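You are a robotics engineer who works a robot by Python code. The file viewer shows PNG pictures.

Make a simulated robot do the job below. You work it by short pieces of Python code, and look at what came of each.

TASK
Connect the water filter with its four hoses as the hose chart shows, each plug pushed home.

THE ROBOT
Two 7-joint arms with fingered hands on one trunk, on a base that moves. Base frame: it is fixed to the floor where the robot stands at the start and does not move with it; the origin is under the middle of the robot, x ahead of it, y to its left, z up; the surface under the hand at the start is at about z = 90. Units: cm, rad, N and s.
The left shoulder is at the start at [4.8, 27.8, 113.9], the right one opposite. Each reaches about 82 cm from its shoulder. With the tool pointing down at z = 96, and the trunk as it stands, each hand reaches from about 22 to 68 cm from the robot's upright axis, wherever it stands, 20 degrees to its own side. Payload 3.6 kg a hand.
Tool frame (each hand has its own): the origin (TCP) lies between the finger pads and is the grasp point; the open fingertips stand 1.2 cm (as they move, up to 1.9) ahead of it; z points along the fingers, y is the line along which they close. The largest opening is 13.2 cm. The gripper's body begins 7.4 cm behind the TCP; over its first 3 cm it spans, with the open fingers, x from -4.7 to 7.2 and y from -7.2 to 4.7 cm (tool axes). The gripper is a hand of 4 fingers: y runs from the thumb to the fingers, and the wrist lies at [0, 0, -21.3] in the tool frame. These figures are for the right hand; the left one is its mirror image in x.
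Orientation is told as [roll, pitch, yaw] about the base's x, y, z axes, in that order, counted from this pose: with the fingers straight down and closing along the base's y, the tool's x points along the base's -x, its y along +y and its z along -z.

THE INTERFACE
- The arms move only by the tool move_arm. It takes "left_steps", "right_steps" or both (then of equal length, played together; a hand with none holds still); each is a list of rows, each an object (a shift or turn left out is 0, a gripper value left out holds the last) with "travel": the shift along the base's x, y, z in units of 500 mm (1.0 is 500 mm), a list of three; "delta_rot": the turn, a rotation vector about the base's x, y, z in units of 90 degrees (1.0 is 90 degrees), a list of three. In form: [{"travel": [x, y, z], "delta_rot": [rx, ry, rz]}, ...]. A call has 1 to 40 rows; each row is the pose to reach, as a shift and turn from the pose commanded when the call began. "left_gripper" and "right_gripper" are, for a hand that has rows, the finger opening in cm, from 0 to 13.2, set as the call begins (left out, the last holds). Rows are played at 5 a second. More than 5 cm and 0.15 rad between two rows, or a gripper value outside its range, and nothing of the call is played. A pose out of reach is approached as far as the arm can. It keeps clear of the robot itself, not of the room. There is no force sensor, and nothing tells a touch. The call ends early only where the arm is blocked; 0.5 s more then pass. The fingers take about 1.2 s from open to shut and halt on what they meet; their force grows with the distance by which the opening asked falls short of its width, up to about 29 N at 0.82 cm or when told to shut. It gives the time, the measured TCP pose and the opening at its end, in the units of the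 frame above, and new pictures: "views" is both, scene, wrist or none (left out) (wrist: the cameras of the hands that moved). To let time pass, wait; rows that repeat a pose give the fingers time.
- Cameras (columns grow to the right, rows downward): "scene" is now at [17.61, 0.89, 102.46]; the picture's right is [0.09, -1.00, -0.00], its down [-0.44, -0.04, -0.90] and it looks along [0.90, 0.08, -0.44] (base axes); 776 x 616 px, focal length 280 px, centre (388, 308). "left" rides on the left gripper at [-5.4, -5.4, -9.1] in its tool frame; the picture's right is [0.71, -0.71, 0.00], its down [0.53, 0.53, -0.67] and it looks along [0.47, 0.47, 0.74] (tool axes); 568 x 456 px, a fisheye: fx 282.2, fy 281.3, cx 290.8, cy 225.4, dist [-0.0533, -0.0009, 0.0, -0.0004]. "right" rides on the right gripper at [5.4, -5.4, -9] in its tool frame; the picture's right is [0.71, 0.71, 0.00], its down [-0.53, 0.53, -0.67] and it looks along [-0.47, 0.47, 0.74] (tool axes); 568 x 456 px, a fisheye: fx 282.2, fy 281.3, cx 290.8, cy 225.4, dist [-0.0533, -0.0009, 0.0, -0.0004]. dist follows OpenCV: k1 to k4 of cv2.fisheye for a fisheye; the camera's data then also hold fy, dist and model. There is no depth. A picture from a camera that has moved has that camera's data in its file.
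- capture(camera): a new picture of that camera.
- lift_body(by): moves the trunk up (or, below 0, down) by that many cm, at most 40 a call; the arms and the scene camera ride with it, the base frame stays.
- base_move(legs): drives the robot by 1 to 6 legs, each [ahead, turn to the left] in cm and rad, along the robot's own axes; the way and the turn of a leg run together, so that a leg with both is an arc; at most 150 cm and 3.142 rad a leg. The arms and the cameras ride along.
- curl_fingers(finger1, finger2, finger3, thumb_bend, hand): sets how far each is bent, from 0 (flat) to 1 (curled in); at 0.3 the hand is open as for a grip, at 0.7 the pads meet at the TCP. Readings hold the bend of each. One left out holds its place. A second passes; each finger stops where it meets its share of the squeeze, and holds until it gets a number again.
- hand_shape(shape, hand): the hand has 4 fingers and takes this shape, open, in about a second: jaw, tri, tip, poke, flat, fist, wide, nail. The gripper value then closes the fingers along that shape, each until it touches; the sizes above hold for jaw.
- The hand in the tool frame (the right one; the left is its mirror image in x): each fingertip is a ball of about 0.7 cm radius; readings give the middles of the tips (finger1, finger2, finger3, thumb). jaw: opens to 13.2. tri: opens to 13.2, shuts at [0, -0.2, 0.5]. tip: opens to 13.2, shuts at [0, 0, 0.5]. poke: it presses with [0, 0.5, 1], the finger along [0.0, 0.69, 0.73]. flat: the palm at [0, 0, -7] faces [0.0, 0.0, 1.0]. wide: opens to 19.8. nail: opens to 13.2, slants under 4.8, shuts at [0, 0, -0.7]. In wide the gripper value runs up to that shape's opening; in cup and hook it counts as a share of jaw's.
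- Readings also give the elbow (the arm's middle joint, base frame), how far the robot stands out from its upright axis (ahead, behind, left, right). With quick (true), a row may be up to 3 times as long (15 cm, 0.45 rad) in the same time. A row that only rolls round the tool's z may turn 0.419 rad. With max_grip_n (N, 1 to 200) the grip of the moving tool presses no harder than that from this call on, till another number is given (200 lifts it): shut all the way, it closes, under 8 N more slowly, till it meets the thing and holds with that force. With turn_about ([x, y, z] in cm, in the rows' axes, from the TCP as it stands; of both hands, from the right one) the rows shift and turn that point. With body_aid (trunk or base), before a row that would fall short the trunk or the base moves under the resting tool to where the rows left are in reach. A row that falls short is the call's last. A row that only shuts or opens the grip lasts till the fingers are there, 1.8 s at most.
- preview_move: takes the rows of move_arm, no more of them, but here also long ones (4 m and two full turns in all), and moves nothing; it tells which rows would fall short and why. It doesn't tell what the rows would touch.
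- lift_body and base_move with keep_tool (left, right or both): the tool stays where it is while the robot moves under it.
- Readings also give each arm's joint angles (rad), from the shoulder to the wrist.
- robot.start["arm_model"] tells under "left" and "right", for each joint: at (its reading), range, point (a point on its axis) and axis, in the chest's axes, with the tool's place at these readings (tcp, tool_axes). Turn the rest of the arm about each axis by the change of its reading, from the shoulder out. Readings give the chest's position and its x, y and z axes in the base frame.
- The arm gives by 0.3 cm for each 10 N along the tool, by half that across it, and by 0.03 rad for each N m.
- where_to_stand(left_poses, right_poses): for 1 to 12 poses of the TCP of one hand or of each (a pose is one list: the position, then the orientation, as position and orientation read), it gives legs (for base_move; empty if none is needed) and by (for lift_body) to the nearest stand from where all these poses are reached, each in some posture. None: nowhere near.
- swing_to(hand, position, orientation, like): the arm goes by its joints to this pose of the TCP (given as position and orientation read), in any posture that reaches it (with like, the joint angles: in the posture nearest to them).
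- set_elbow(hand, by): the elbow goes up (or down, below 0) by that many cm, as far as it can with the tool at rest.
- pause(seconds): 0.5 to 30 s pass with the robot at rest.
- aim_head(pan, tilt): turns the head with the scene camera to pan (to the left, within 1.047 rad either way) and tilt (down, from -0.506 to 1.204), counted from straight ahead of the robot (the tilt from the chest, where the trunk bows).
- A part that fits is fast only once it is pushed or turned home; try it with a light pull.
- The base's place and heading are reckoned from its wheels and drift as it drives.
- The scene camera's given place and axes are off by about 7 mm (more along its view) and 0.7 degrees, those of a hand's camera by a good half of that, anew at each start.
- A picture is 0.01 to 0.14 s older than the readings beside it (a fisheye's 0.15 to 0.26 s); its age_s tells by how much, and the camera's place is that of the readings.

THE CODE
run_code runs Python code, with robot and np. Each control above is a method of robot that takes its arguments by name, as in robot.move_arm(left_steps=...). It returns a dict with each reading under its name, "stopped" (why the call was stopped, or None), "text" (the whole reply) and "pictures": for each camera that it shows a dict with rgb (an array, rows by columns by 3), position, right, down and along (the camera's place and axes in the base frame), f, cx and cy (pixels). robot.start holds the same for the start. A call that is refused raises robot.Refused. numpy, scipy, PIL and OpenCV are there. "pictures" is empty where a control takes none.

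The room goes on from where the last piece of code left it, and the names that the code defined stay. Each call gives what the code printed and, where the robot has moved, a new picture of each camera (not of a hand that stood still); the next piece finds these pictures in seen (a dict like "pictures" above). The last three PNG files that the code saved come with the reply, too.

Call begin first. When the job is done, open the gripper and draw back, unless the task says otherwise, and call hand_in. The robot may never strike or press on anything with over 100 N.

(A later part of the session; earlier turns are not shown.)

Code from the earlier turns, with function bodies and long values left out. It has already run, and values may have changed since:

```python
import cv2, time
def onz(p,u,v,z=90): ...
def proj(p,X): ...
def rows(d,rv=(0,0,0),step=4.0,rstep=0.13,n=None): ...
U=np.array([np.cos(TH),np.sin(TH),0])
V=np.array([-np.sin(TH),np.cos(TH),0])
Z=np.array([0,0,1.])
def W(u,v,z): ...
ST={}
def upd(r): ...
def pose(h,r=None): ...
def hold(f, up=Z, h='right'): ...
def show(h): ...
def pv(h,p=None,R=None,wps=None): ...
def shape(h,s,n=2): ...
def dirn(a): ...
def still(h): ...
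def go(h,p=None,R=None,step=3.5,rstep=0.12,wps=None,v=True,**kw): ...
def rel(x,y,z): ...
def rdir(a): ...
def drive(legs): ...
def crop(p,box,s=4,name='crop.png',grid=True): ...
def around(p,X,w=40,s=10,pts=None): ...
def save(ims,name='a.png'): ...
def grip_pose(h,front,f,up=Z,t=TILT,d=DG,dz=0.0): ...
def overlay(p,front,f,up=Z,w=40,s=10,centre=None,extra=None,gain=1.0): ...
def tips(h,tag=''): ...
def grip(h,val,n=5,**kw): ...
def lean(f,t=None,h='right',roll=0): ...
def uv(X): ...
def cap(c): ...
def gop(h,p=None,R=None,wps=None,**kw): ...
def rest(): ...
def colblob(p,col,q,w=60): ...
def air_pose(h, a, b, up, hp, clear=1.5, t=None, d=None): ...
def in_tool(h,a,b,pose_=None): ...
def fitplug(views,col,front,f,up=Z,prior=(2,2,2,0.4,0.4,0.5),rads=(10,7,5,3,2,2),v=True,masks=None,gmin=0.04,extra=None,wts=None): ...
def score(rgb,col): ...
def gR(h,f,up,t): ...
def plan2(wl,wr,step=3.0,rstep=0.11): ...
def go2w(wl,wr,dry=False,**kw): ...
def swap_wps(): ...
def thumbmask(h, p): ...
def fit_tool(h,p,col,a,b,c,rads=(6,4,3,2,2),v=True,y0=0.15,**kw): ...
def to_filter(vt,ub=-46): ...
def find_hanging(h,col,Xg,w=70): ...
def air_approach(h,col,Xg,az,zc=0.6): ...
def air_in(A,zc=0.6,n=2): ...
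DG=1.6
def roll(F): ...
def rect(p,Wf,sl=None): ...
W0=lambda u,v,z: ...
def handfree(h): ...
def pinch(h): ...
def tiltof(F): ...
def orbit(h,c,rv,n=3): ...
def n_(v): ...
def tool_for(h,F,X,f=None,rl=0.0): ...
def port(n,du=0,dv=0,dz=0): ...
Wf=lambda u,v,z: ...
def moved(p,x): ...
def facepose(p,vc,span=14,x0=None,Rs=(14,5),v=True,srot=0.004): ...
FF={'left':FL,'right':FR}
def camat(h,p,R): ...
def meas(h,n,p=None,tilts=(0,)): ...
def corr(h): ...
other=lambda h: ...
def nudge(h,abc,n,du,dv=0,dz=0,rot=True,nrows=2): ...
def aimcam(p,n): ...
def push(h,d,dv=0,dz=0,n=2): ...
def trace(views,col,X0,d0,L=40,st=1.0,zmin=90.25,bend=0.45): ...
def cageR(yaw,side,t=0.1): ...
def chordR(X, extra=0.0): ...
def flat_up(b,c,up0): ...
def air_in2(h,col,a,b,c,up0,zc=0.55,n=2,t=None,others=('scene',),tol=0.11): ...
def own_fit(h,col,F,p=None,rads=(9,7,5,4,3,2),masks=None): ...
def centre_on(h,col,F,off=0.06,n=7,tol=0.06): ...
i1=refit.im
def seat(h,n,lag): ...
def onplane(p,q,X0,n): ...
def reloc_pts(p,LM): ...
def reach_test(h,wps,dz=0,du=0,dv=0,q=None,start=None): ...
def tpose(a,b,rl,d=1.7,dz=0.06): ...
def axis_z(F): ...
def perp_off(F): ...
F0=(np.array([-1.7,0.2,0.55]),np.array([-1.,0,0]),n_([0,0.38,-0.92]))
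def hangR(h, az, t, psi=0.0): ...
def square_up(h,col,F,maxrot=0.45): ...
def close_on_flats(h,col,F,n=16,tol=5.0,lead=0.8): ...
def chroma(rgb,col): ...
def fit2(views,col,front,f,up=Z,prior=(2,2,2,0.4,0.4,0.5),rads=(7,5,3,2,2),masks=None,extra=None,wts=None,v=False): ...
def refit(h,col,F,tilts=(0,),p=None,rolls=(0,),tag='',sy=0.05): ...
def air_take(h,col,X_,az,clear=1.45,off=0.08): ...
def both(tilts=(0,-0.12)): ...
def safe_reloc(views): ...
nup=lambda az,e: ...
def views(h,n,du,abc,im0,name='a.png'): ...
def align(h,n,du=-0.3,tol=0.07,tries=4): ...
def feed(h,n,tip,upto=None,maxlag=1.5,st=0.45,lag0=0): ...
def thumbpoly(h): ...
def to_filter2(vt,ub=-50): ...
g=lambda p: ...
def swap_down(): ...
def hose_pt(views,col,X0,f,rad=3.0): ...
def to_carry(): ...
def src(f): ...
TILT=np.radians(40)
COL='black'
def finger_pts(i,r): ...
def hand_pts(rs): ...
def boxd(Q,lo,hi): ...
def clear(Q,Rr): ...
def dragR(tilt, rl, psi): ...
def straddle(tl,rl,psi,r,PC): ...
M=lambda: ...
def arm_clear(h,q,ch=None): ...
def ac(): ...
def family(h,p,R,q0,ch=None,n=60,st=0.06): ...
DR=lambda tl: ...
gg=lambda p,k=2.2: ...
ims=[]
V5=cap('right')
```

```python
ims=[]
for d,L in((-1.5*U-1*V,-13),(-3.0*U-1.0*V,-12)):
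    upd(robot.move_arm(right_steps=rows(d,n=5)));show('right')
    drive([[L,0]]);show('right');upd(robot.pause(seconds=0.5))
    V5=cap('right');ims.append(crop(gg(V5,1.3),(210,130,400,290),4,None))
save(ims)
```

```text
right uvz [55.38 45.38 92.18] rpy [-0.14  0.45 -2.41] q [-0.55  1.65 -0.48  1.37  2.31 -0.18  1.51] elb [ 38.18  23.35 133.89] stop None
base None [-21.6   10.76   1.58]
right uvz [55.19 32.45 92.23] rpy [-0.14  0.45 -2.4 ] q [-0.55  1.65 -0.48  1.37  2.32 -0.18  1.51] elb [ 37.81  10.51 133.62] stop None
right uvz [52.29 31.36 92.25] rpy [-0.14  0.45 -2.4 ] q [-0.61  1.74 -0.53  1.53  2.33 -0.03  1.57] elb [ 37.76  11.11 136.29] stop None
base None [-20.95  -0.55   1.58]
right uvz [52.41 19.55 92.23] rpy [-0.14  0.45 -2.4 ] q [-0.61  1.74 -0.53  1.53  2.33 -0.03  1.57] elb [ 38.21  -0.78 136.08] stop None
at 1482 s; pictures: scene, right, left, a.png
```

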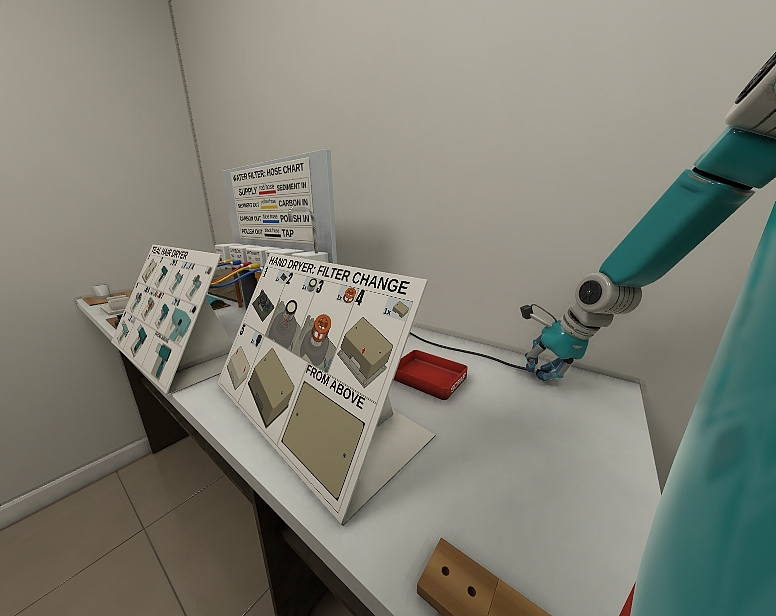

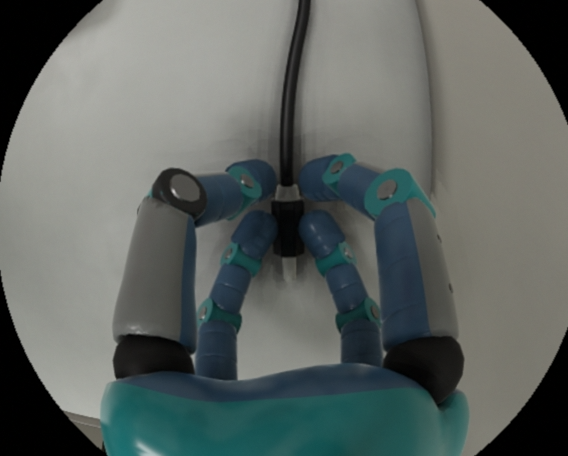

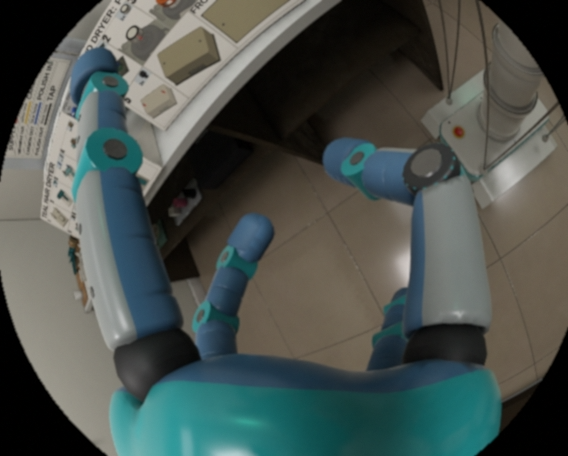

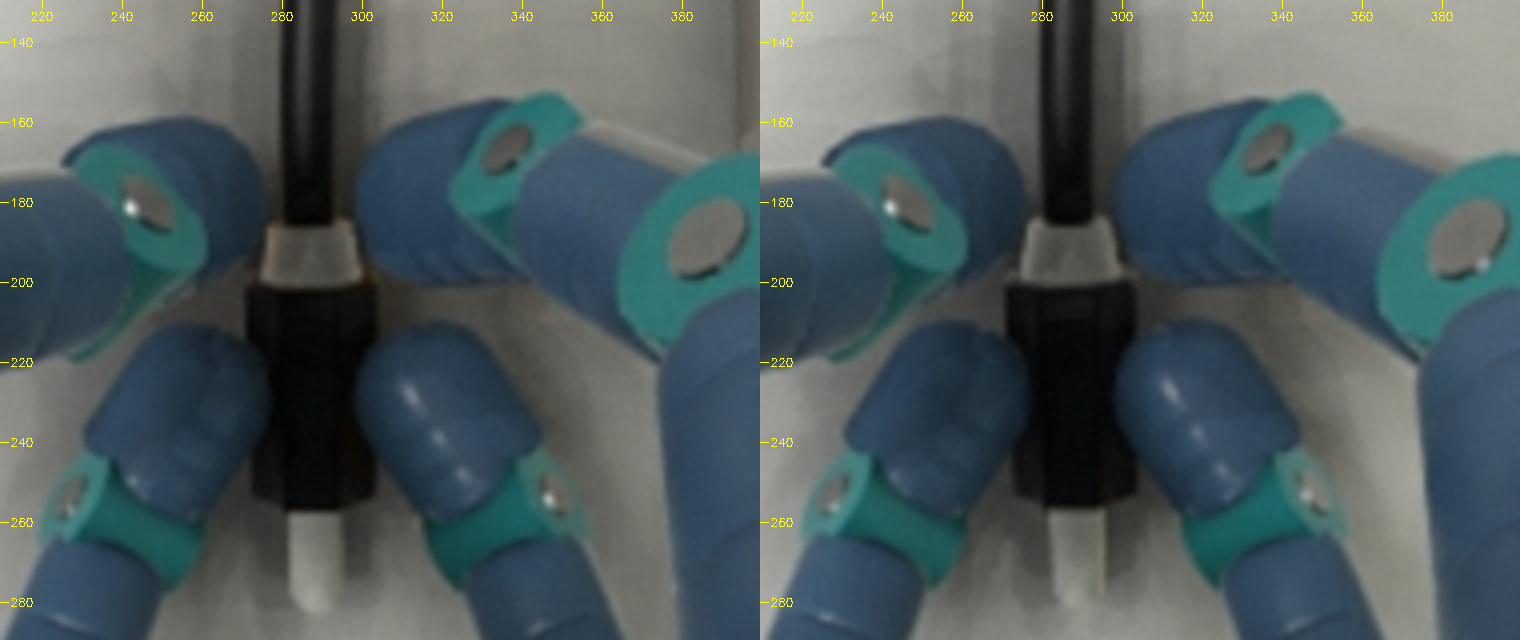

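```python
p,R=pose('right')
gop('right',wps=[(p+1.5*Z,DR(20)),(p+5*Z+4*V,DR(5)),(W(51,26,102),hold(dirn(-2.0)))],step=1.5,rstep=0.09)
r=upd(robot.set_elbow(hand='right',by=6));show('right')
upd(robot.pause(seconds=0.5))
```

```text
right uvz [ 50.93  26.17 101.88] rpy [-0. -0. -2.] q [ 0.3   1.81 -1.    1.32  2.06 -0.99  1.53] elb [ 37.4    5.28 138.05] stop None
right uvz [ 50.87  26.21 101.85] rpy [-0. -0. -2.] q [ 1.42  1.79 -2.29  1.31  2.24 -0.86  1.43] elb [ 36.85   7.87 140.85] stop None
at 1488 s; pictures: scene, right
```

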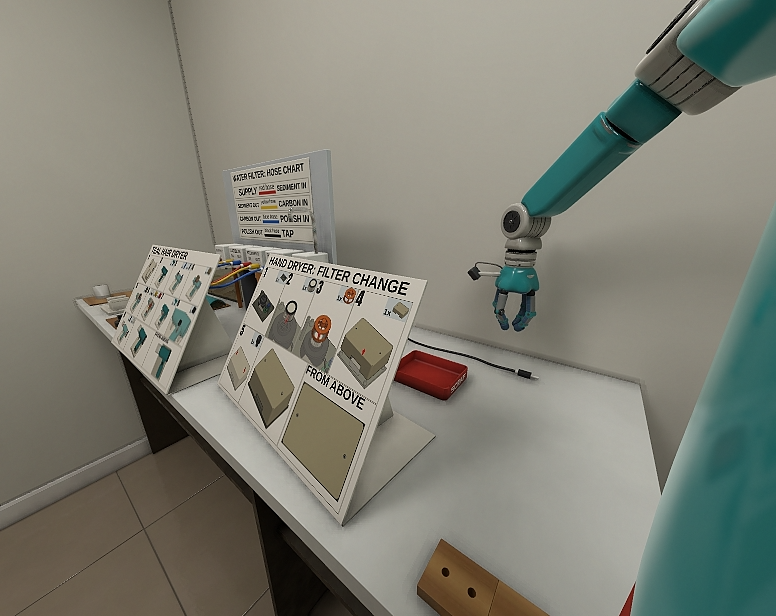

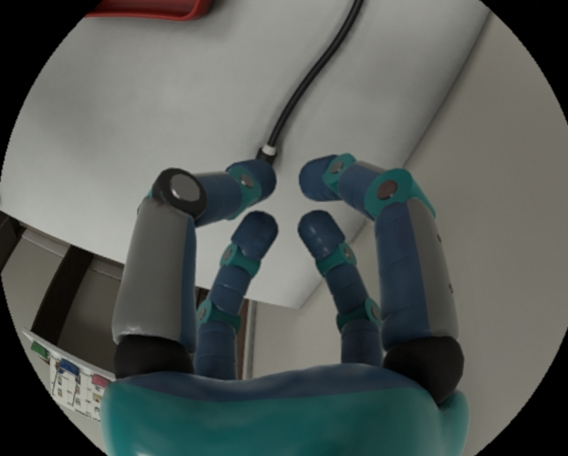

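```python
upd(robot.lift_body(by=5));print(ST['chest position'])
gop('right',W(50.5,22,102),hold(dirn(-1.57)))
shape('right','tip');grip('right',2.7,4)
p_,R_=grip_pose('left',rel(43,13,117),-Z,rdir(1.57),t=TILT,d=DG);gop('left',p_,R_)
chroma_old=chroma;score_old=score
def blackness(rgb,sig=0.6):
    a=cv2.GaussianBlur(rgb.astype(np.float32),(0,0),sig);L=a.mean(2);sat=(a.max(2)-a.min(2))/(L+12)
    return (np.clip((BK[1]-L)/(BK[1]-BK[0]),0,1)*np.clip((0.42-sat)/0.25,0,1)).astype(np.float32)
BK=[28,75]
def chroma(rgb,col): return blackness(rgb) if col=='black' else chroma_old(rgb,col)
def score(rgb,col): return 0.5*blackness(rgb) if col=='black' else score_old(rgb,col)
V1=still('right');print(proj(V1,W(52.7,17.4,90.72)))
k=np.repeat((blackness(V1['rgb'])*255).astype(np.uint8)[...,None],3,2)
save([crop(g(V1),(200,80,380,260),4,None),crop(k,(200,80,380,260),4,None)])
```

```text
[9.84, -23.48, 137.23]
right uvz [ 50.45  21.94 102.12] rpy [ 0.    0.   -1.57] q [ 0.58  1.83 -1.52  1.4   2.17 -0.75  1.03] elb [ 37.41   5.02 143.34] stop None
grip 2.7 bend [0.09, 0.62, 0.06, 0.61] f2 [-0.04  1.95  0.45] th [-0.02 -2.14  0.5 ] dist 4.09 f1 [ 9.22 -0.01 -0.61] f3 [-9.41  0.05 -0.81] open 2.64
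left uvz [-34.51  42.36 118.73] rpy [ 0.   -0.88  0.  ] q [ 0.77  0.94 -0.66  1.88  1.8  -1.13  0.83] elb [-70.76  22.22 126.41] stop None
[268.57 172.28]
at 1496 s; pictures: scene, right, left, a.png
```

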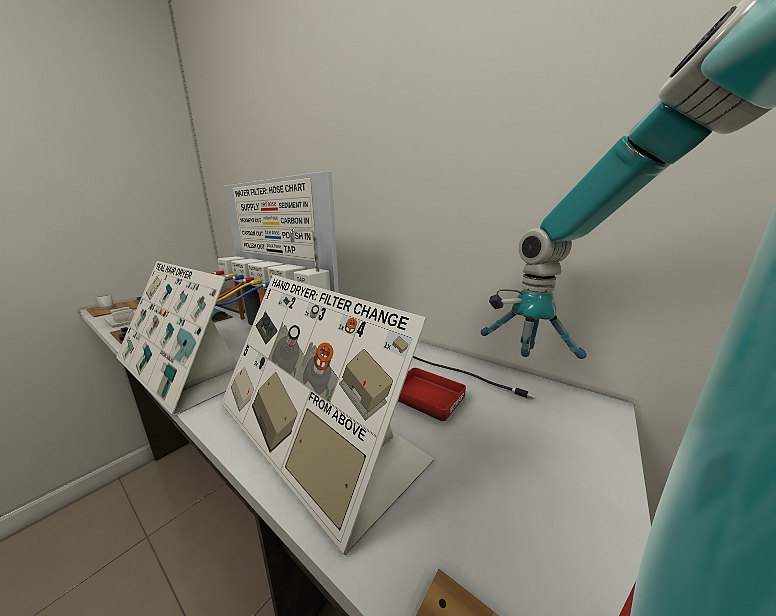

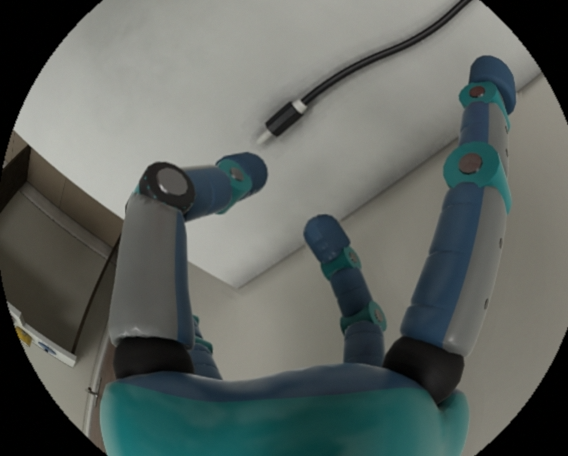

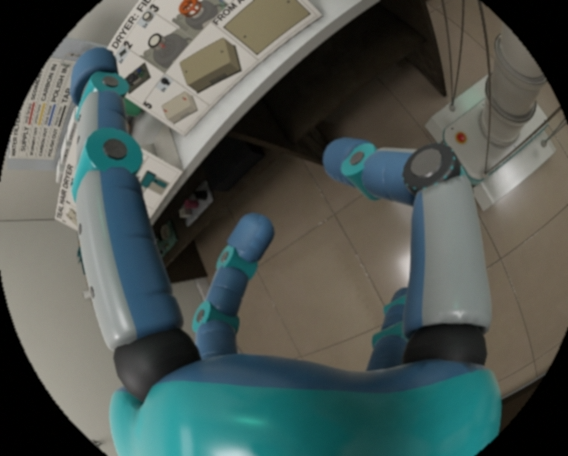

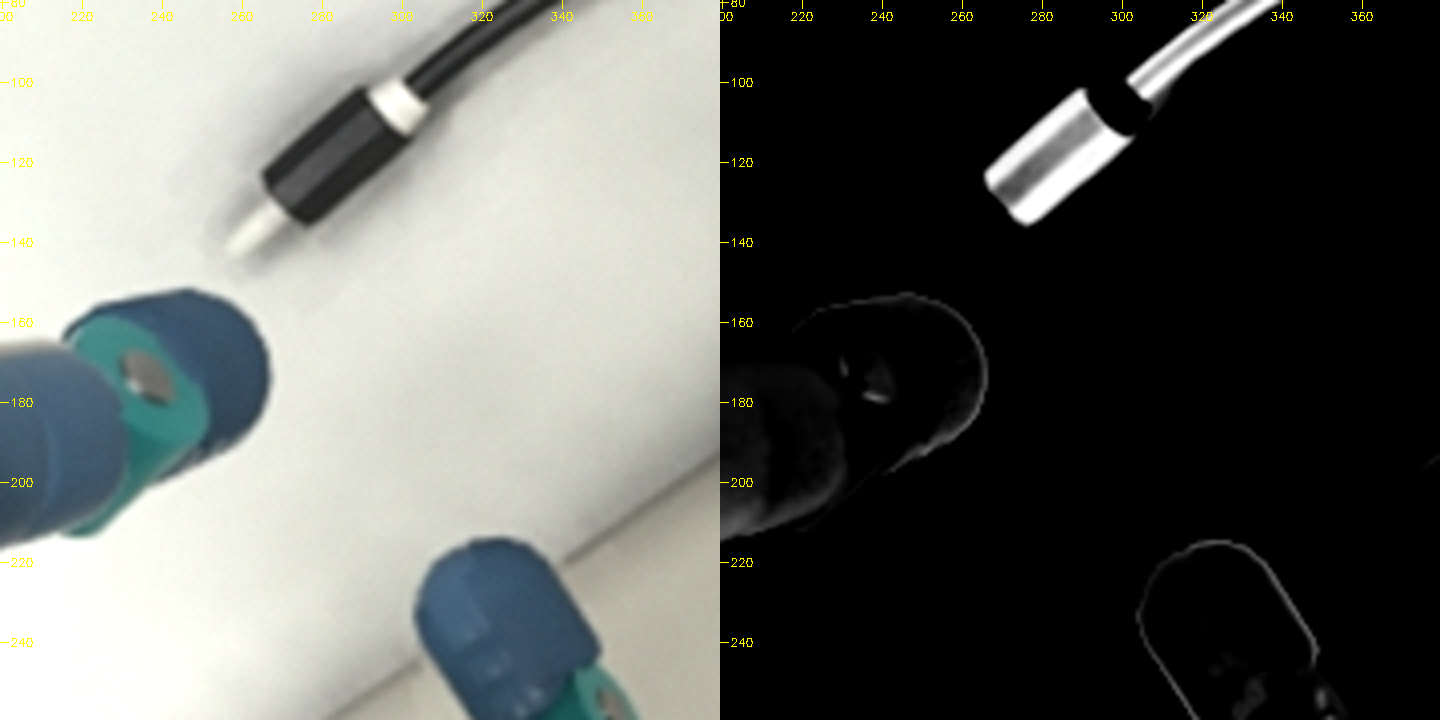

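```python
r=upd(robot.set_elbow(hand='left',by=16));show('left')
a=onz(V1,271,129,90.72);b=a-onz(V1,297,107,90.72);b=n_(b*[1,1,0]);print(uv(a),np.arctan2(b@V,b@U))
p,R=tpose(a,b,0)
gop('right',wps=[(p+7*Z+1.5*b,R),(p+3.2*Z+1.5*b-0.6*U,R)],step=2.5);upd(robot.pause(seconds=0.6));V2=still('right')
a,b,c=fit2([V2],COL,a,b,Z,prior=(2,2,0.002,0.002,0.4,0.5),rads=(9,6,4,3,2,2));b=n_(b*[1,1,0]);print(uv(a),np.arctan2(b@V,b@U),fit2.cost,len(fit2.ob),c)
i0=overlay(V2,a,b,c,centre=a-1.3*b,s=6,w=52,gain=1.6);save([i0])
p,R=tpose(a,b,0,dz=0.0)
UP=[(W(50,22,108),hold(dirn(-1.57))),(W(50,28,124),lean(dirn(-0.6),0.1)),(W(49,34,142),lean(dirn(0.3),0.6))]
print(pv('right',wps=[(p,R)]+UP))
```

```text
left uvz [-34.52  42.39 118.72] rpy [ 0.   -0.88  0.  ] q [ 1.4   1.19 -1.57  1.9   2.43 -0.61  0.42] elb [-71.76  24.66 142.5 ] stop None
[50.15 20.45 90.72] -1.6132648952471471
right uvz [49.49 20.5  94.48] rpy [-0.    0.01 -1.61] q [ 0.4   1.66 -1.46  1.3   2.2  -0.61  1.03] elb [ 38.13   6.19 138.43] stop None
[50.34 20.47 90.72] -1.5968721530783216 0.029113911145210683 95 [ 0.25 -0.09  0.96]
every row is in reach
right fingertips at the last pose, as now bent (base frame): [[79.3, -12.9, 137.3], [87.9, -11.1, 141.6], [94.9, -13.2, 148.0], [87.8, -15.2, 141.6]]
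at 1501 s; pictures: scene, right, a.png
```

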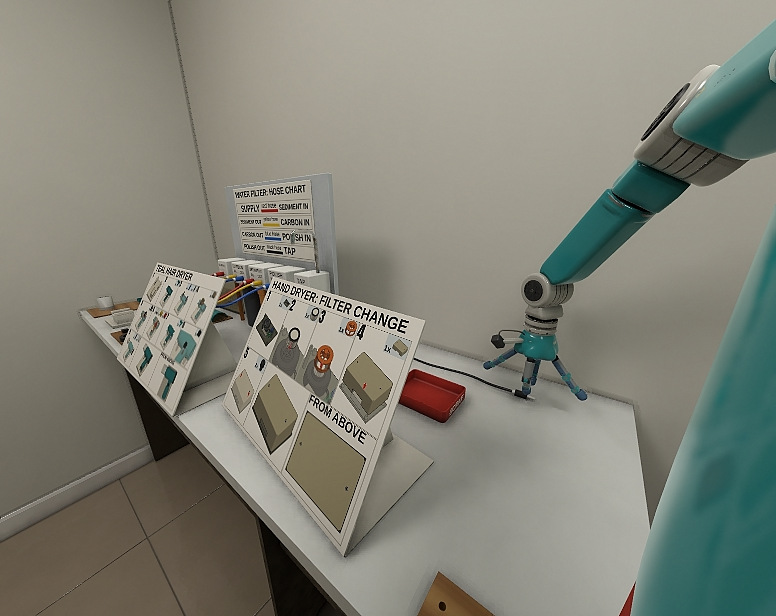

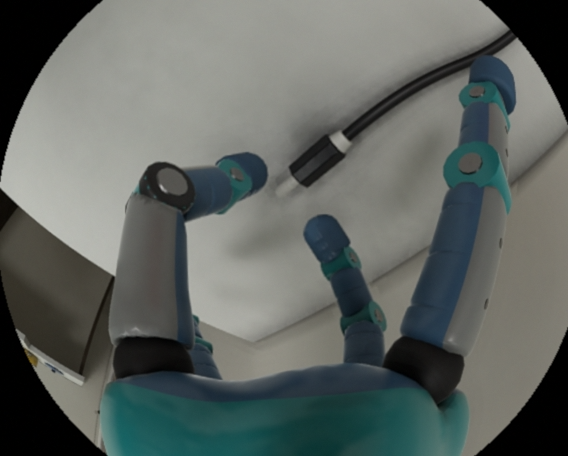

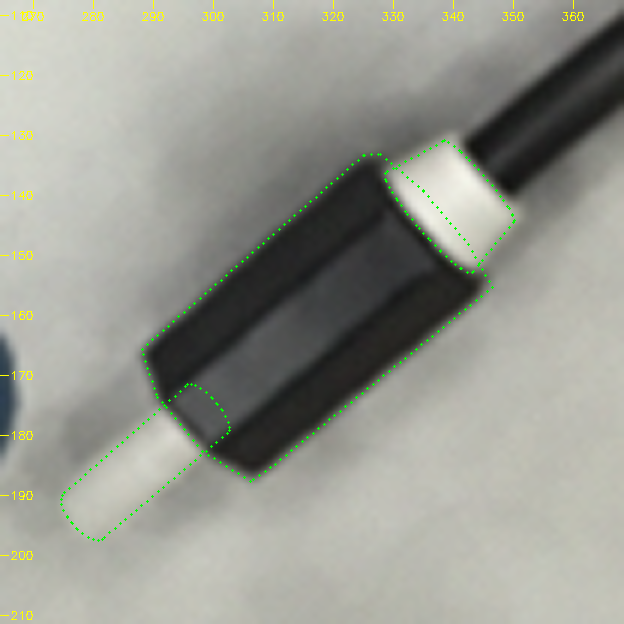

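```python
UP2=[(W(42,40,166),lean(dirn(0.7),1.2)),(W(25,46,167),lean(dirn(1.3),1.2)),(rel(48,-20,166),lean(rdir(0.4),1.3)),(rel(45,-3,159),hangR('right',0.6,-0.1,0.2))]
tx=pv('right',wps=[(p,R)]+UP+UP2);print(tx[:300]);assert 'every row' in tx
grip('right',2.5,2)
p,R=tpose(a,b,0,dz=0.0)
gop('right',wps=[(p+2.5*Z,R),(p+0.9*Z,R)],step=1.2,v=False);upd(robot.pause(seconds=0.6))
go('right',p,R,step=0.4);print('aim',uv(p));upd(robot.pause(seconds=0.5))
i1=overlay(cap('right'),a,b,c,centre=a-1.3*b,s=4,w=52,gain=1.6)
grip('right',0.5,7,max_grip_n=5)
F=refit('right',COL,F0,rolls=(0,0.39));save([i1,refit.im,crop(gg(refit.p,2),(240,150,344,254),4,None)])
```

```text
right hand would fall short: row 21 (row 21: joint 3, 6 at its end (1 is at the shoulder); short by 4.4 cm and 4.049 rad; another posture of the arm reaches the last pose; with body_aid the robot looks for a place from which the rows are in reach)
right fingertips at the last pose, as now bent (base
Traceback (most recent call last):
  File "code237", line 2, in <module>
    tx=pv('right',wps=[(p,R)]+UP+UP2);print(tx[:300]);assert 'every row' in tx
                                                             ^^^^^^^^^^^^^^^^^
AssertionError
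at 1501 s; pictures: scene
```

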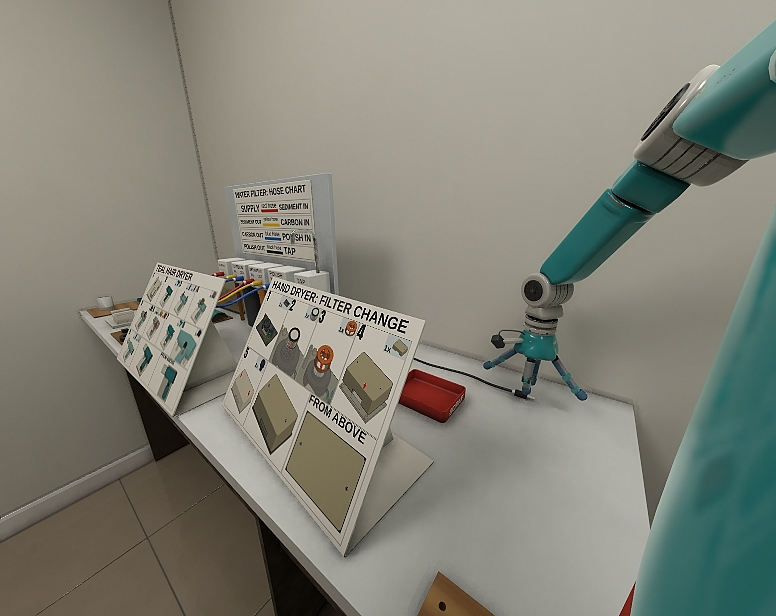

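```python
q=reach_test('right',[(p,R)]+UP+UP2)
grip('right',2.5,2)
p,R=tpose(a,b,0,dz=0.0)
gop('right',wps=[(p+2.5*Z,R),(p+0.9*Z,R)],step=1.2,v=False);upd(robot.pause(seconds=0.6))
go('right',p,R,step=0.4);print('aim',uv(p));upd(robot.pause(seconds=0.5))
i1=overlay(cap('right'),a,b,c,centre=a-1.3*b,s=4,w=52,gain=1.6)
grip('right',0.5,7,max_grip_n=5)
F=refit('right',COL,F0,rolls=(0,0.39));save([i1,refit.im,crop(gg(refit.p,2),(240,150,344,254),4,None)])
```

```text
dz 0 du 0 dv 0 [(0.001, 0.65), (0.0, 0.62), (0.0, 0.56), (0.0, 0.36), (0.0, 0.17), (0.0, 0.2), (0.0, 0.28), (0.0, 0.38)] [ 1.57  0.79 -0.58  2.14  0.79 -1.36 -0.74] elbow [ 18.02  31.94 145.86]
grip 2.5 bend [0.07, 0.63, 0.07, 0.62] f2 [-0.01  1.88  0.54] th [-0.06 -1.85  0.45] dist 3.73 f1 [ 9.44 -0.02 -0.78] f3 [-9.4  -0.02 -0.72] open 2.46
right uvz [50.42 22.05 91.31] rpy [ 0.  -0.  -1.6] q [ 0.4   1.51 -1.43  1.11  2.19 -0.66  0.98] elb [ 37.28   8.2  134.46] stop None
aim [50.38 22.17 91.22]
grip 0.5 bend [0.23, 0.67, 0.23, 0.65] f2 [0.06 1.13 0.45] th [ 0.05 -1.33  0.42] dist 2.46 f1 [7.99 0.05 0.23] f3 [-7.85  0.    0.18] open 1.58
 n 83 cost 0.047 roll 21.8 off -0.12 right front [-1.64  0.01  0.39] d 1.63 axis at pinch [-0.    0.02  0.38] tilt 0.4 yaw -0.1
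at 1506 s; pictures: scene, right, a.png
```

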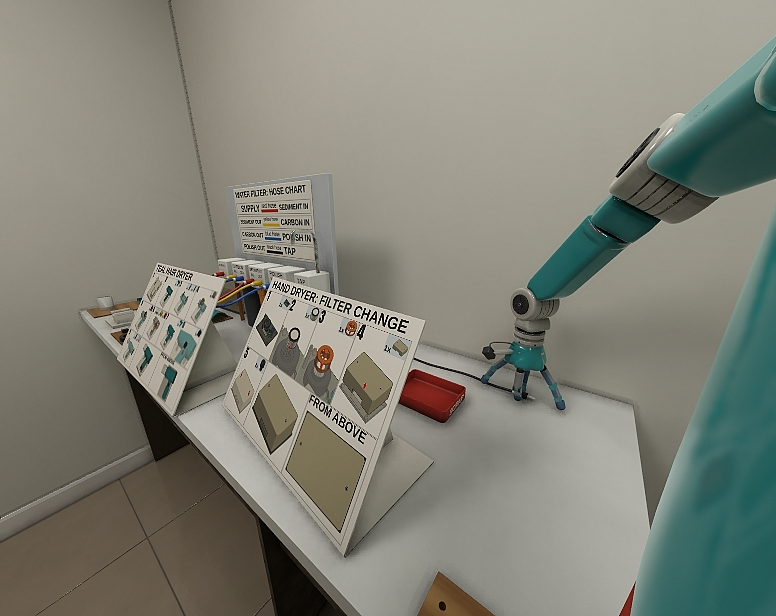

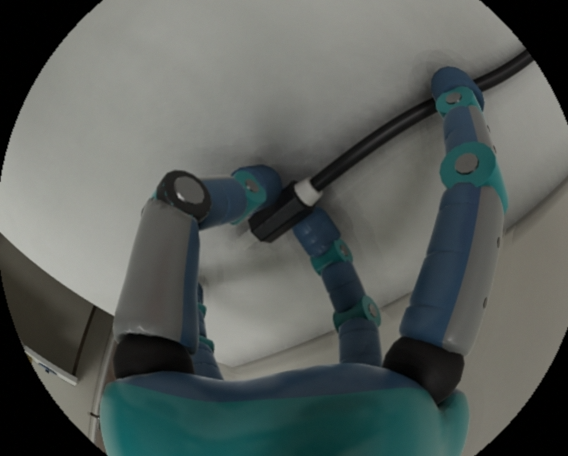

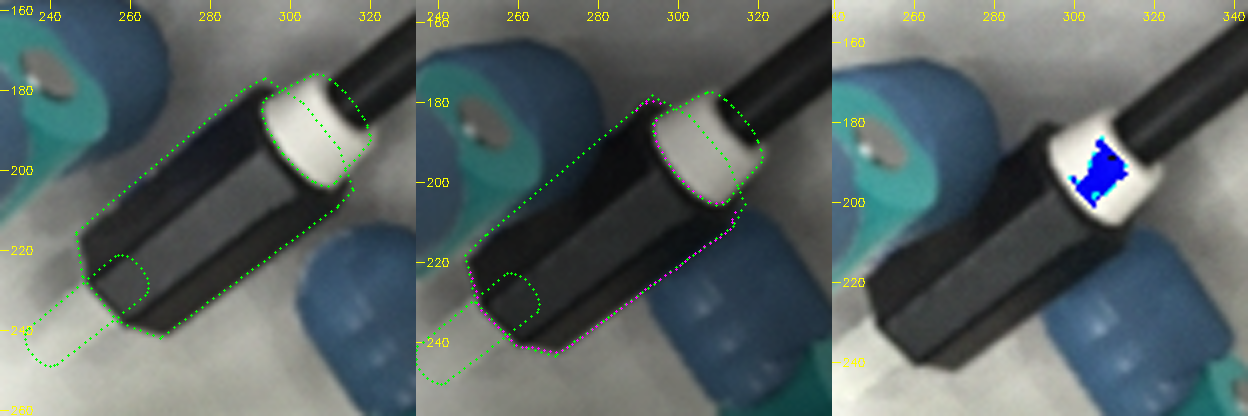

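```python
gg=lambda p,k=2.2:np.clip(p['rgb']*float(k),0,255).astype(np.uint8)
a2,b2,c2=fit2([refit.p],COL,a,b,c,prior=(2,2,0.002,0.002,0.4,0.5),rads=(6,4,3,2,2),masks=[thumbmask('right',refit.p)]);in_tool('right',a2,b2)
FF['right']=F
p,R=pose('right')
go('right',p+3.5*Z,R,step=1.0,v=False);grip('right',0.5,2,max_grip_n=12)
FF['right']=refit('right',COL,FF['right'],rolls=(0,0.39));save([refit.im,crop(gg(refit.p,2),(240,150,344,254),4,None)])
```

```text
right front [-1.7   0.08  0.46] d 1.70 axis at pinch [-0.    0.09  0.45] tilt 0.2 yaw -0.2
grip 0.5 bend [0.26, 0.67, 0.26, 0.65] f2 [0.06 1.13 0.45] th [ 0.06 -1.19  0.39] dist 2.32 f1 [7.73 0.   0.44] f3 [-7.73  0.03  0.28] open 1.58
 n 87 cost 0.045 roll -15.0 off -0.12 right front [-1.64  0.08  0.22] d 1.66 axis at pinch [0.01 0.1  0.38] tilt -5.5 yaw -0.6
at 1509 s; pictures: scene, right, a.png
```

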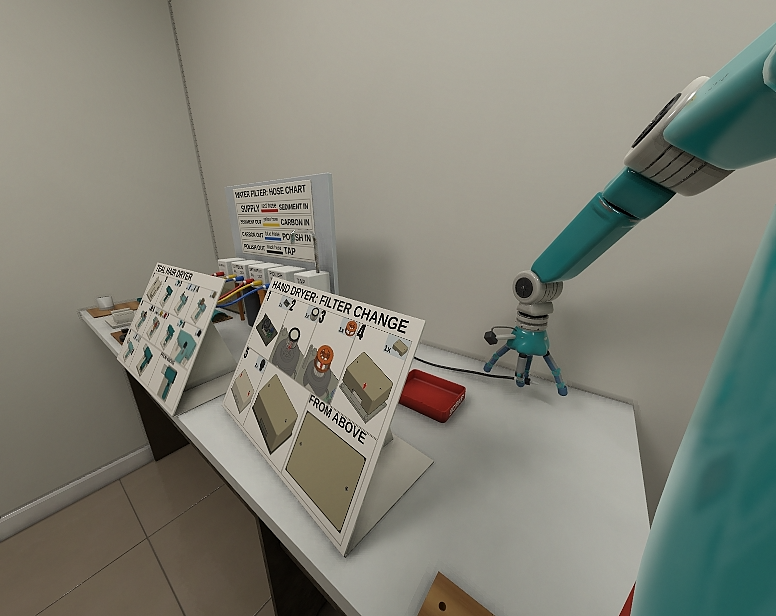

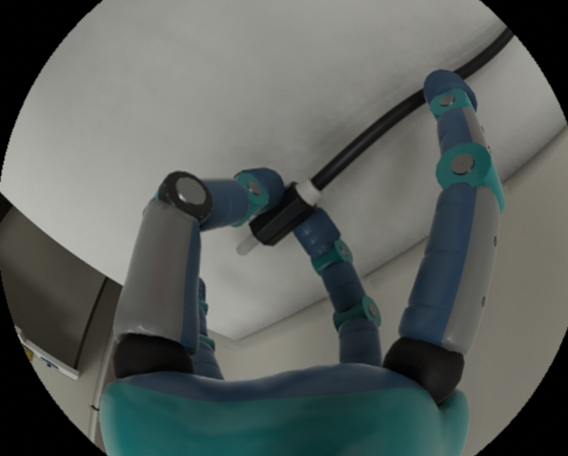

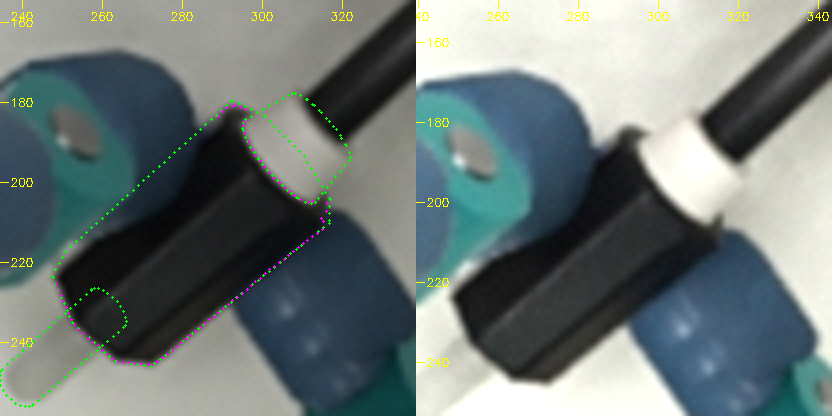

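```python
i0=refit.im
gop('right',wps=UP,step=3.0,rstep=0.13)
FF['right']=refit('right',COL,FF['right'],tilts=(0,-0.1));save([i0,refit.im]);tips('right')
```

```text
right uvz [ 48.82  33.97 141.99] rpy [ 0.  -0.6  0.3] q [ 1.02  1.99 -0.73  1.59  1.38 -1.67 -0.38] elb [ 35.6   2.9 150.2] stop None
 n 76 cost 0.035 roll -14.9 off -0.12 right front [-1.58  0.08 -0.01] d 1.65 axis at pinch [0.03 0.1  0.39] tilt -13.8 yaw -0.7
 bend [0.28, 0.67, 0.27, 0.65] f2 [0.06 1.13 0.45] th [ 0.06 -1.19  0.39] dist 2.32 f1 [7.54 0.04 0.43] f3 [-7.59 -0.06  0.39] open 1.58
at 1514 s; pictures: scene, right, a.png
```

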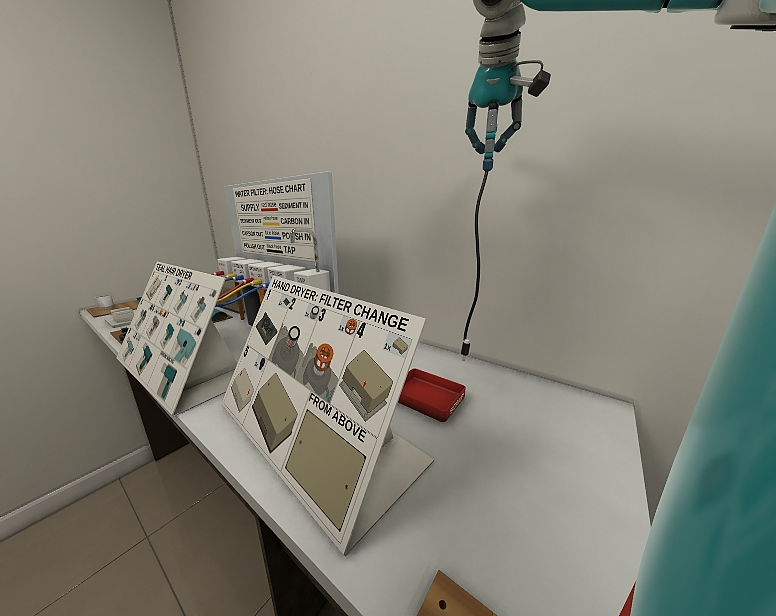

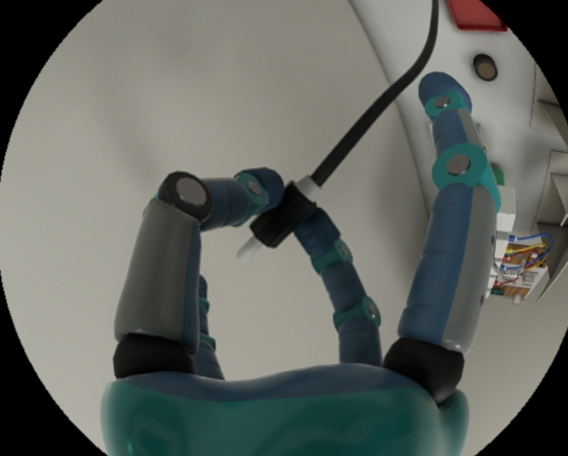

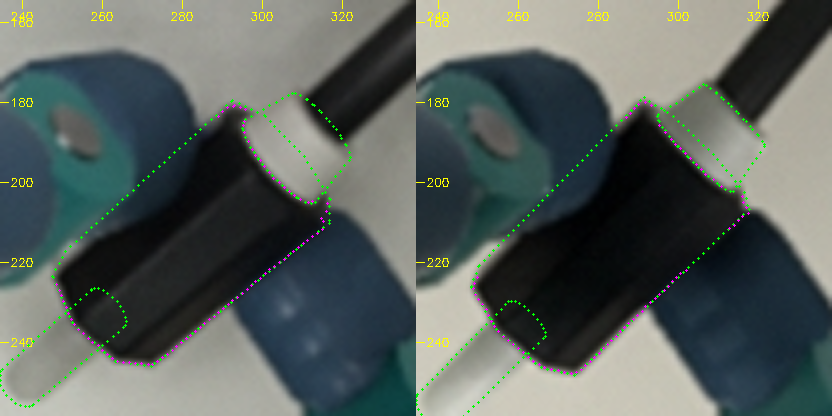

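```python
gop('right',wps=UP2[:2],step=3.5,rstep=0.13,v=False)
gop('right',wps=UP2[2:],step=3.0,rstep=0.13)
upd(robot.aim_head(pan=0,tilt=0.35));upd(robot.pause(seconds=1.5))
FF['right']=refit('right',COL,FF['right']);i0=refit.im
s_,l_,X_=find_hanging('left',COL,rel(46,-3,118),w=45)
print([(X_-rel(0,0,0))@rdir(0),(X_-rel(0,0,0))@rdir(1.5708),X_[2]])
save([cv2.resize(i0,(400,400)),around(s_,X_,50,4,[X_]),around(l_,X_,50,4,[X_])],'b.png')
```

```text
right uvz [-18.29  44.39 159.05] rpy [-1.09 -1.35  3.28] q [ 1.6   0.79 -0.59  2.12  0.81 -1.36 -0.74] elb [ 17.85  31.95 146.19] stop None
 n 67 cost 0.086 roll 19.3 off -0.18 right front [-1.52  0.12 -0.04] d 1.61 axis at pinch [0.04 0.1  0.33] tilt -13.4 yaw 0.9
[np.float64(47.79894628323256), np.float64(-3.662720473490579), np.float64(118.50719502856795)]
at 1529 s; pictures: scene, right, b.png
```

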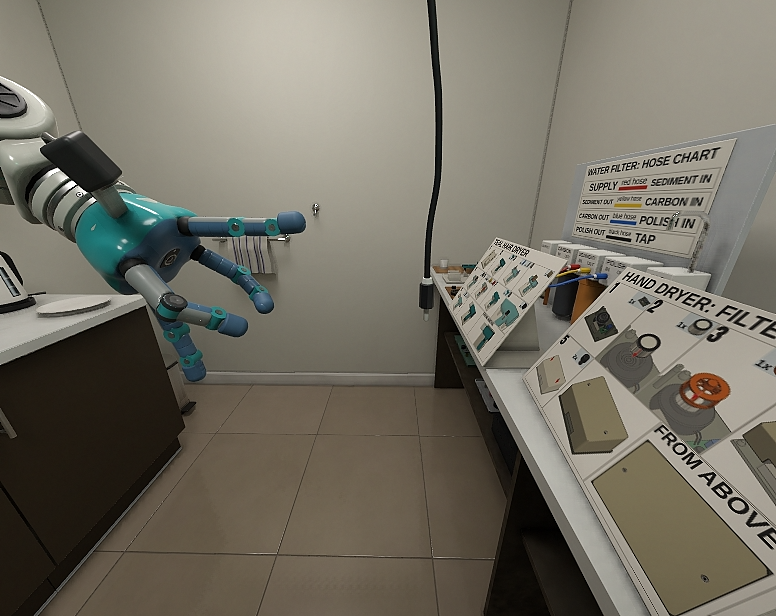

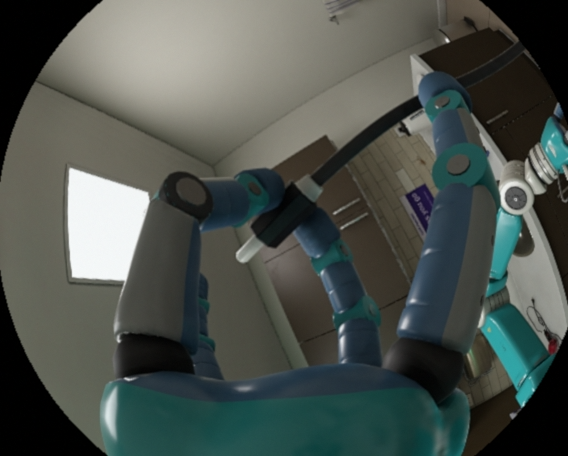

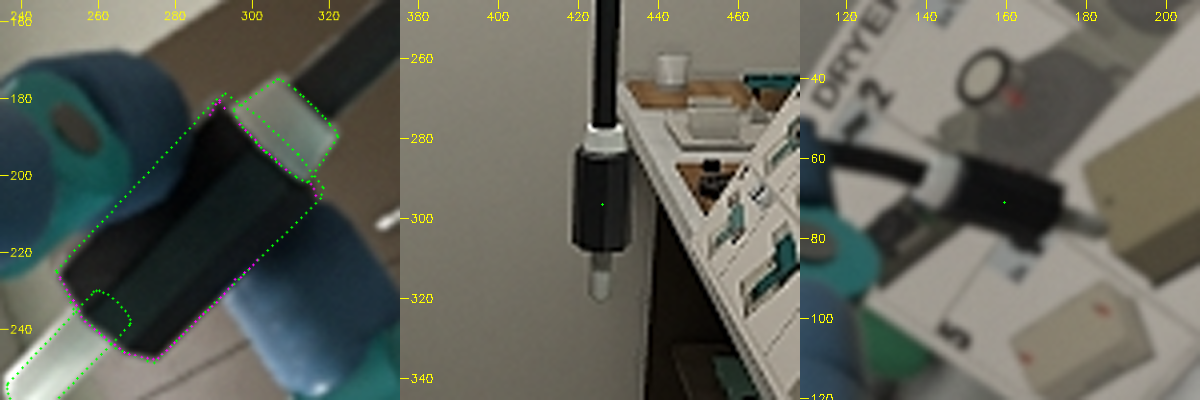

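```python
drive([[22,0.36]])
prev=None
for i in range(8):
    upd(robot.pause(seconds=0.7));s_=cap('scene');q,_=colblob(s_,COL,(425,296),w=30);print(q)
    if prev is not None and np.linalg.norm(q-prev)<0.6 and i>1: break
    prev=q
FF['right']=refit('right',COL,FF['right'],rolls=(0,0.39));i0=refit.im
s_,l_,X_=find_hanging('left',COL,rel(47.8,-3.6,118.5),w=25)
print([(X_-rel(0,0,0))@rdir(0),(X_-rel(0,0,0))@rdir(1.5708),X_[2]])
save([cv2.resize(i0,(400,400)),around(s_,X_,50,4,[X_]),around(l_,X_,50,4,[X_])],'b.png')
```

```text
base None [-23.98  20.55   1.93]
[442.71 269.57]
[442.83 278.22]
[437.   290.68]
[410.73 288.46]
[397. 280.]
code63:10: RuntimeWarning: Mean of empty slice.
  d=cv2.distanceTransform(m*mm,cv2.DIST_L2,5);k=d>0.8*d.max();yy,xx=np.nonzero(k);return np.array([xx.mean(),yy.mean()]),d.max()
numpy/_core/_methods.py:144: RuntimeWarning: invalid value encountered in scalar divide
  ret = ret.dtype.type(ret / rcount)
[nan nan]
[405.5  295.84]
[416.4 296.8]
 n 74 cost 0.080 roll -20.8 off -0.13 right front [-1.53  0.13  0.06] d 1.59 axis at pinch [0.03 0.1  0.38] tilt -11.6 yaw 1.1
[np.float64(54.07845280044181), np.float64(-3.8547060812486076), np.float64(116.4269481354573)]
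at 1540 s; pictures: scene, right, left, b.png
```

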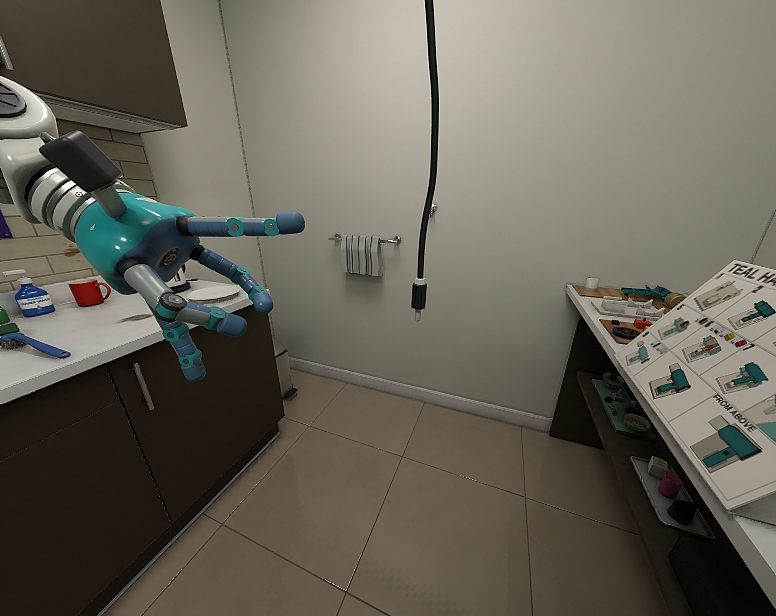

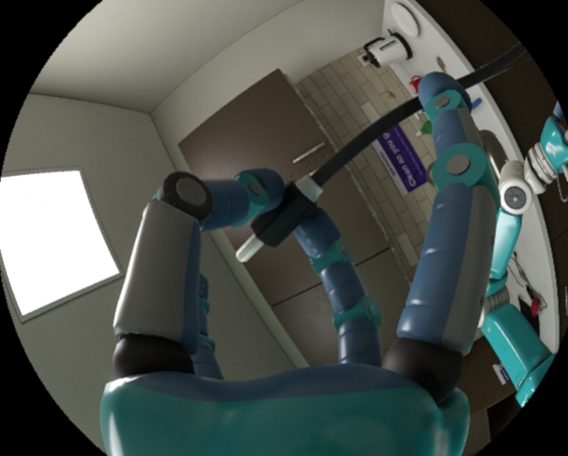

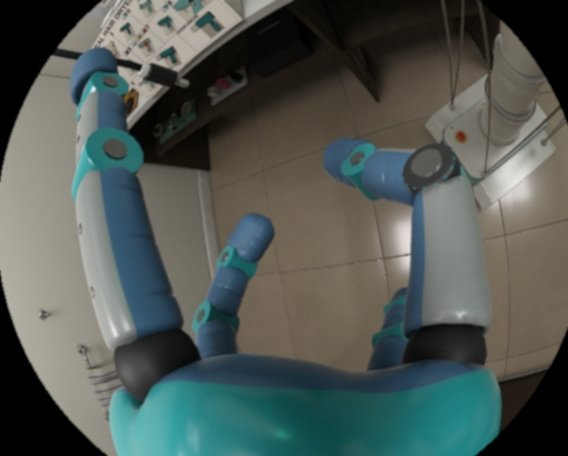

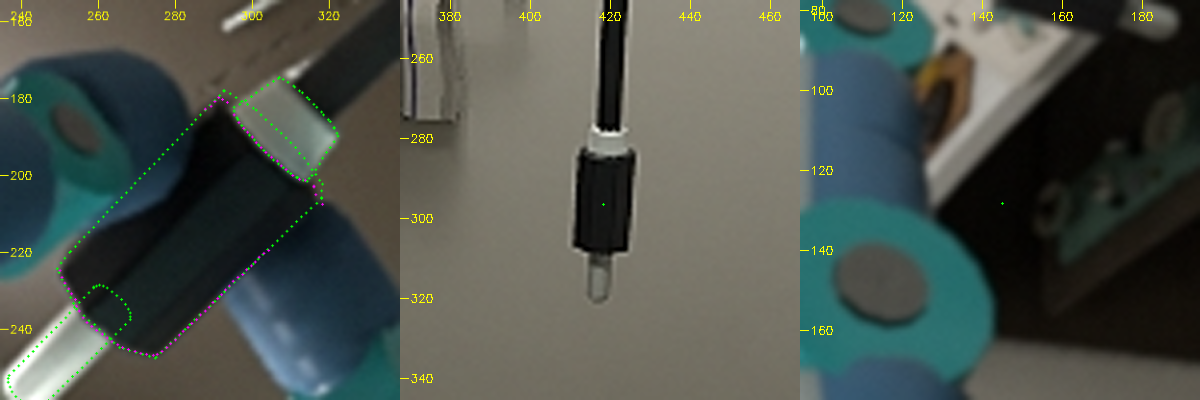

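```python
p_,R_=grip_pose('left',rel(47.8,6.5,117.2),-Z,rdir(1.57),t=TILT,d=DG);gop('left',p_,R_,v=False)
def settle(q0,w=45,n=14,tol=1.2):
    Q=[]
    for i in range(n):
        upd(robot.pause(seconds=0.5));s_=cap('scene');q,r_=colblob(s_,COL,q0,w=w);Q.append(q);print(q.round(1),round(float(r_),1),end='; ')
        if i>=2 and np.ptp(np.array(Q[-3:]),axis=0).max()<tol: break
    print(ST['clock']);return q
q=settle((423,300),w=40,n=8)
s_,l_,X_=find_hanging('left',COL,rel(47.8,-3.6,118.5),w=25)
print([(X_-rel(0,0,0))@rdir(0),(X_-rel(0,0,0))@rdir(1.5708),X_[2]])
save([around(s_,X_,50,4,[X_]),around(l_,X_,50,4,[X_])],'b.png')
```

```text
[421.5 297.9] 7.0; [421.6 298.2] 7.0; [421.7 298.3] 7.0; 1542.9
[np.float64(47.757070997143636), np.float64(-3.531757766018468), np.float64(118.3463563880435)]
at 1543 s; pictures: scene, left, b.png
```

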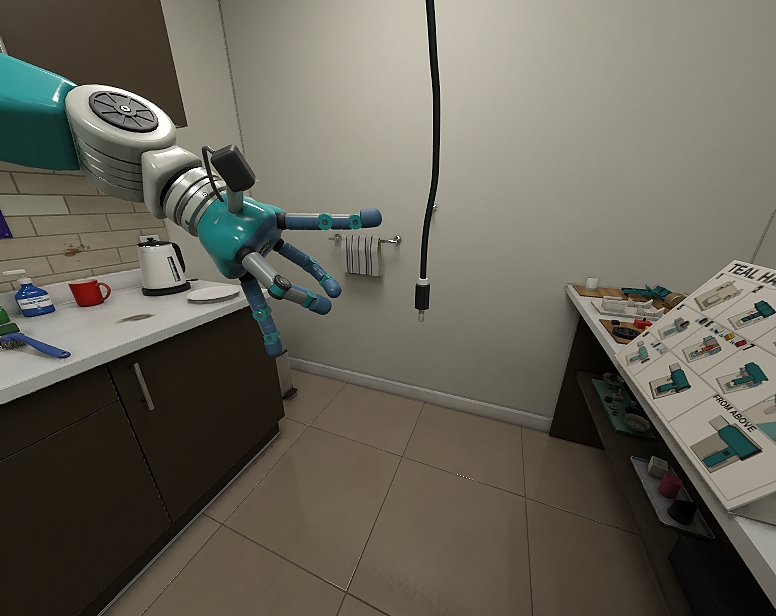

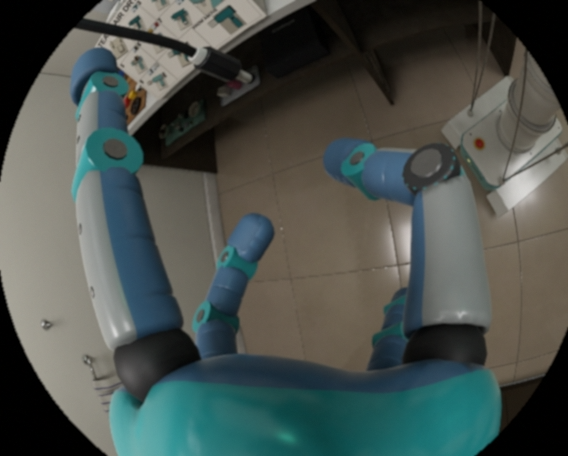

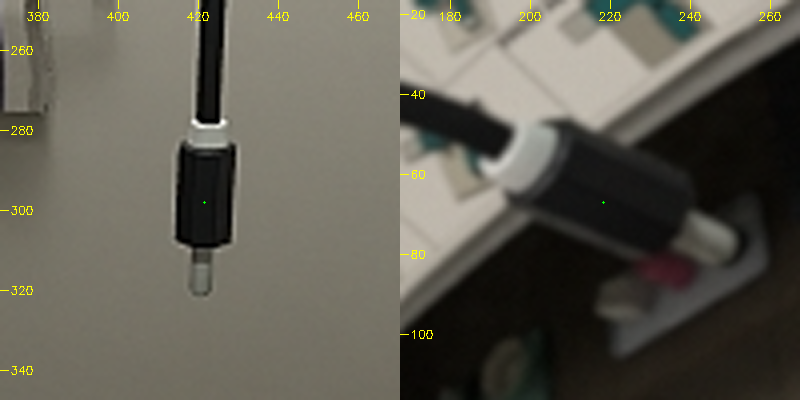

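```python
up0=rdir(1.57)
a,b,c=fitplug([s_,l_],COL,X_-1.3*Z,-Z,up0,gmin=0.04,rads=(5,4,3,2,2))
hp=hose_pt([s_,l_],COL,a-10.5*b,b)
p_,R_,up=air_pose('left',a,b,flat_up(b,c,up0),hp,clear=1.45)
print(b,uv(a),uv(hp))
ims=[overlay(H,a,b,c,centre=a-1.3*b,s=4,w=52,gain=1.5) for H in(s_,l_)]+[around(H,hp,52,4,[hp]) for H in(s_,l_)];save(ims)
```

```text
fit n [46 57] med 0.40 collar 0.19 dx [-0.03 -0.07  0.25  0.03 -0.04  0.13]
hose offset 0.95 at 8.8, yaw 0.057
[ 0.03  0.05 -1.  ] [-37.67  66.8  117.3 ] [-37.58  67.28 127.75]
at 1543 s; pictures: a.png
```

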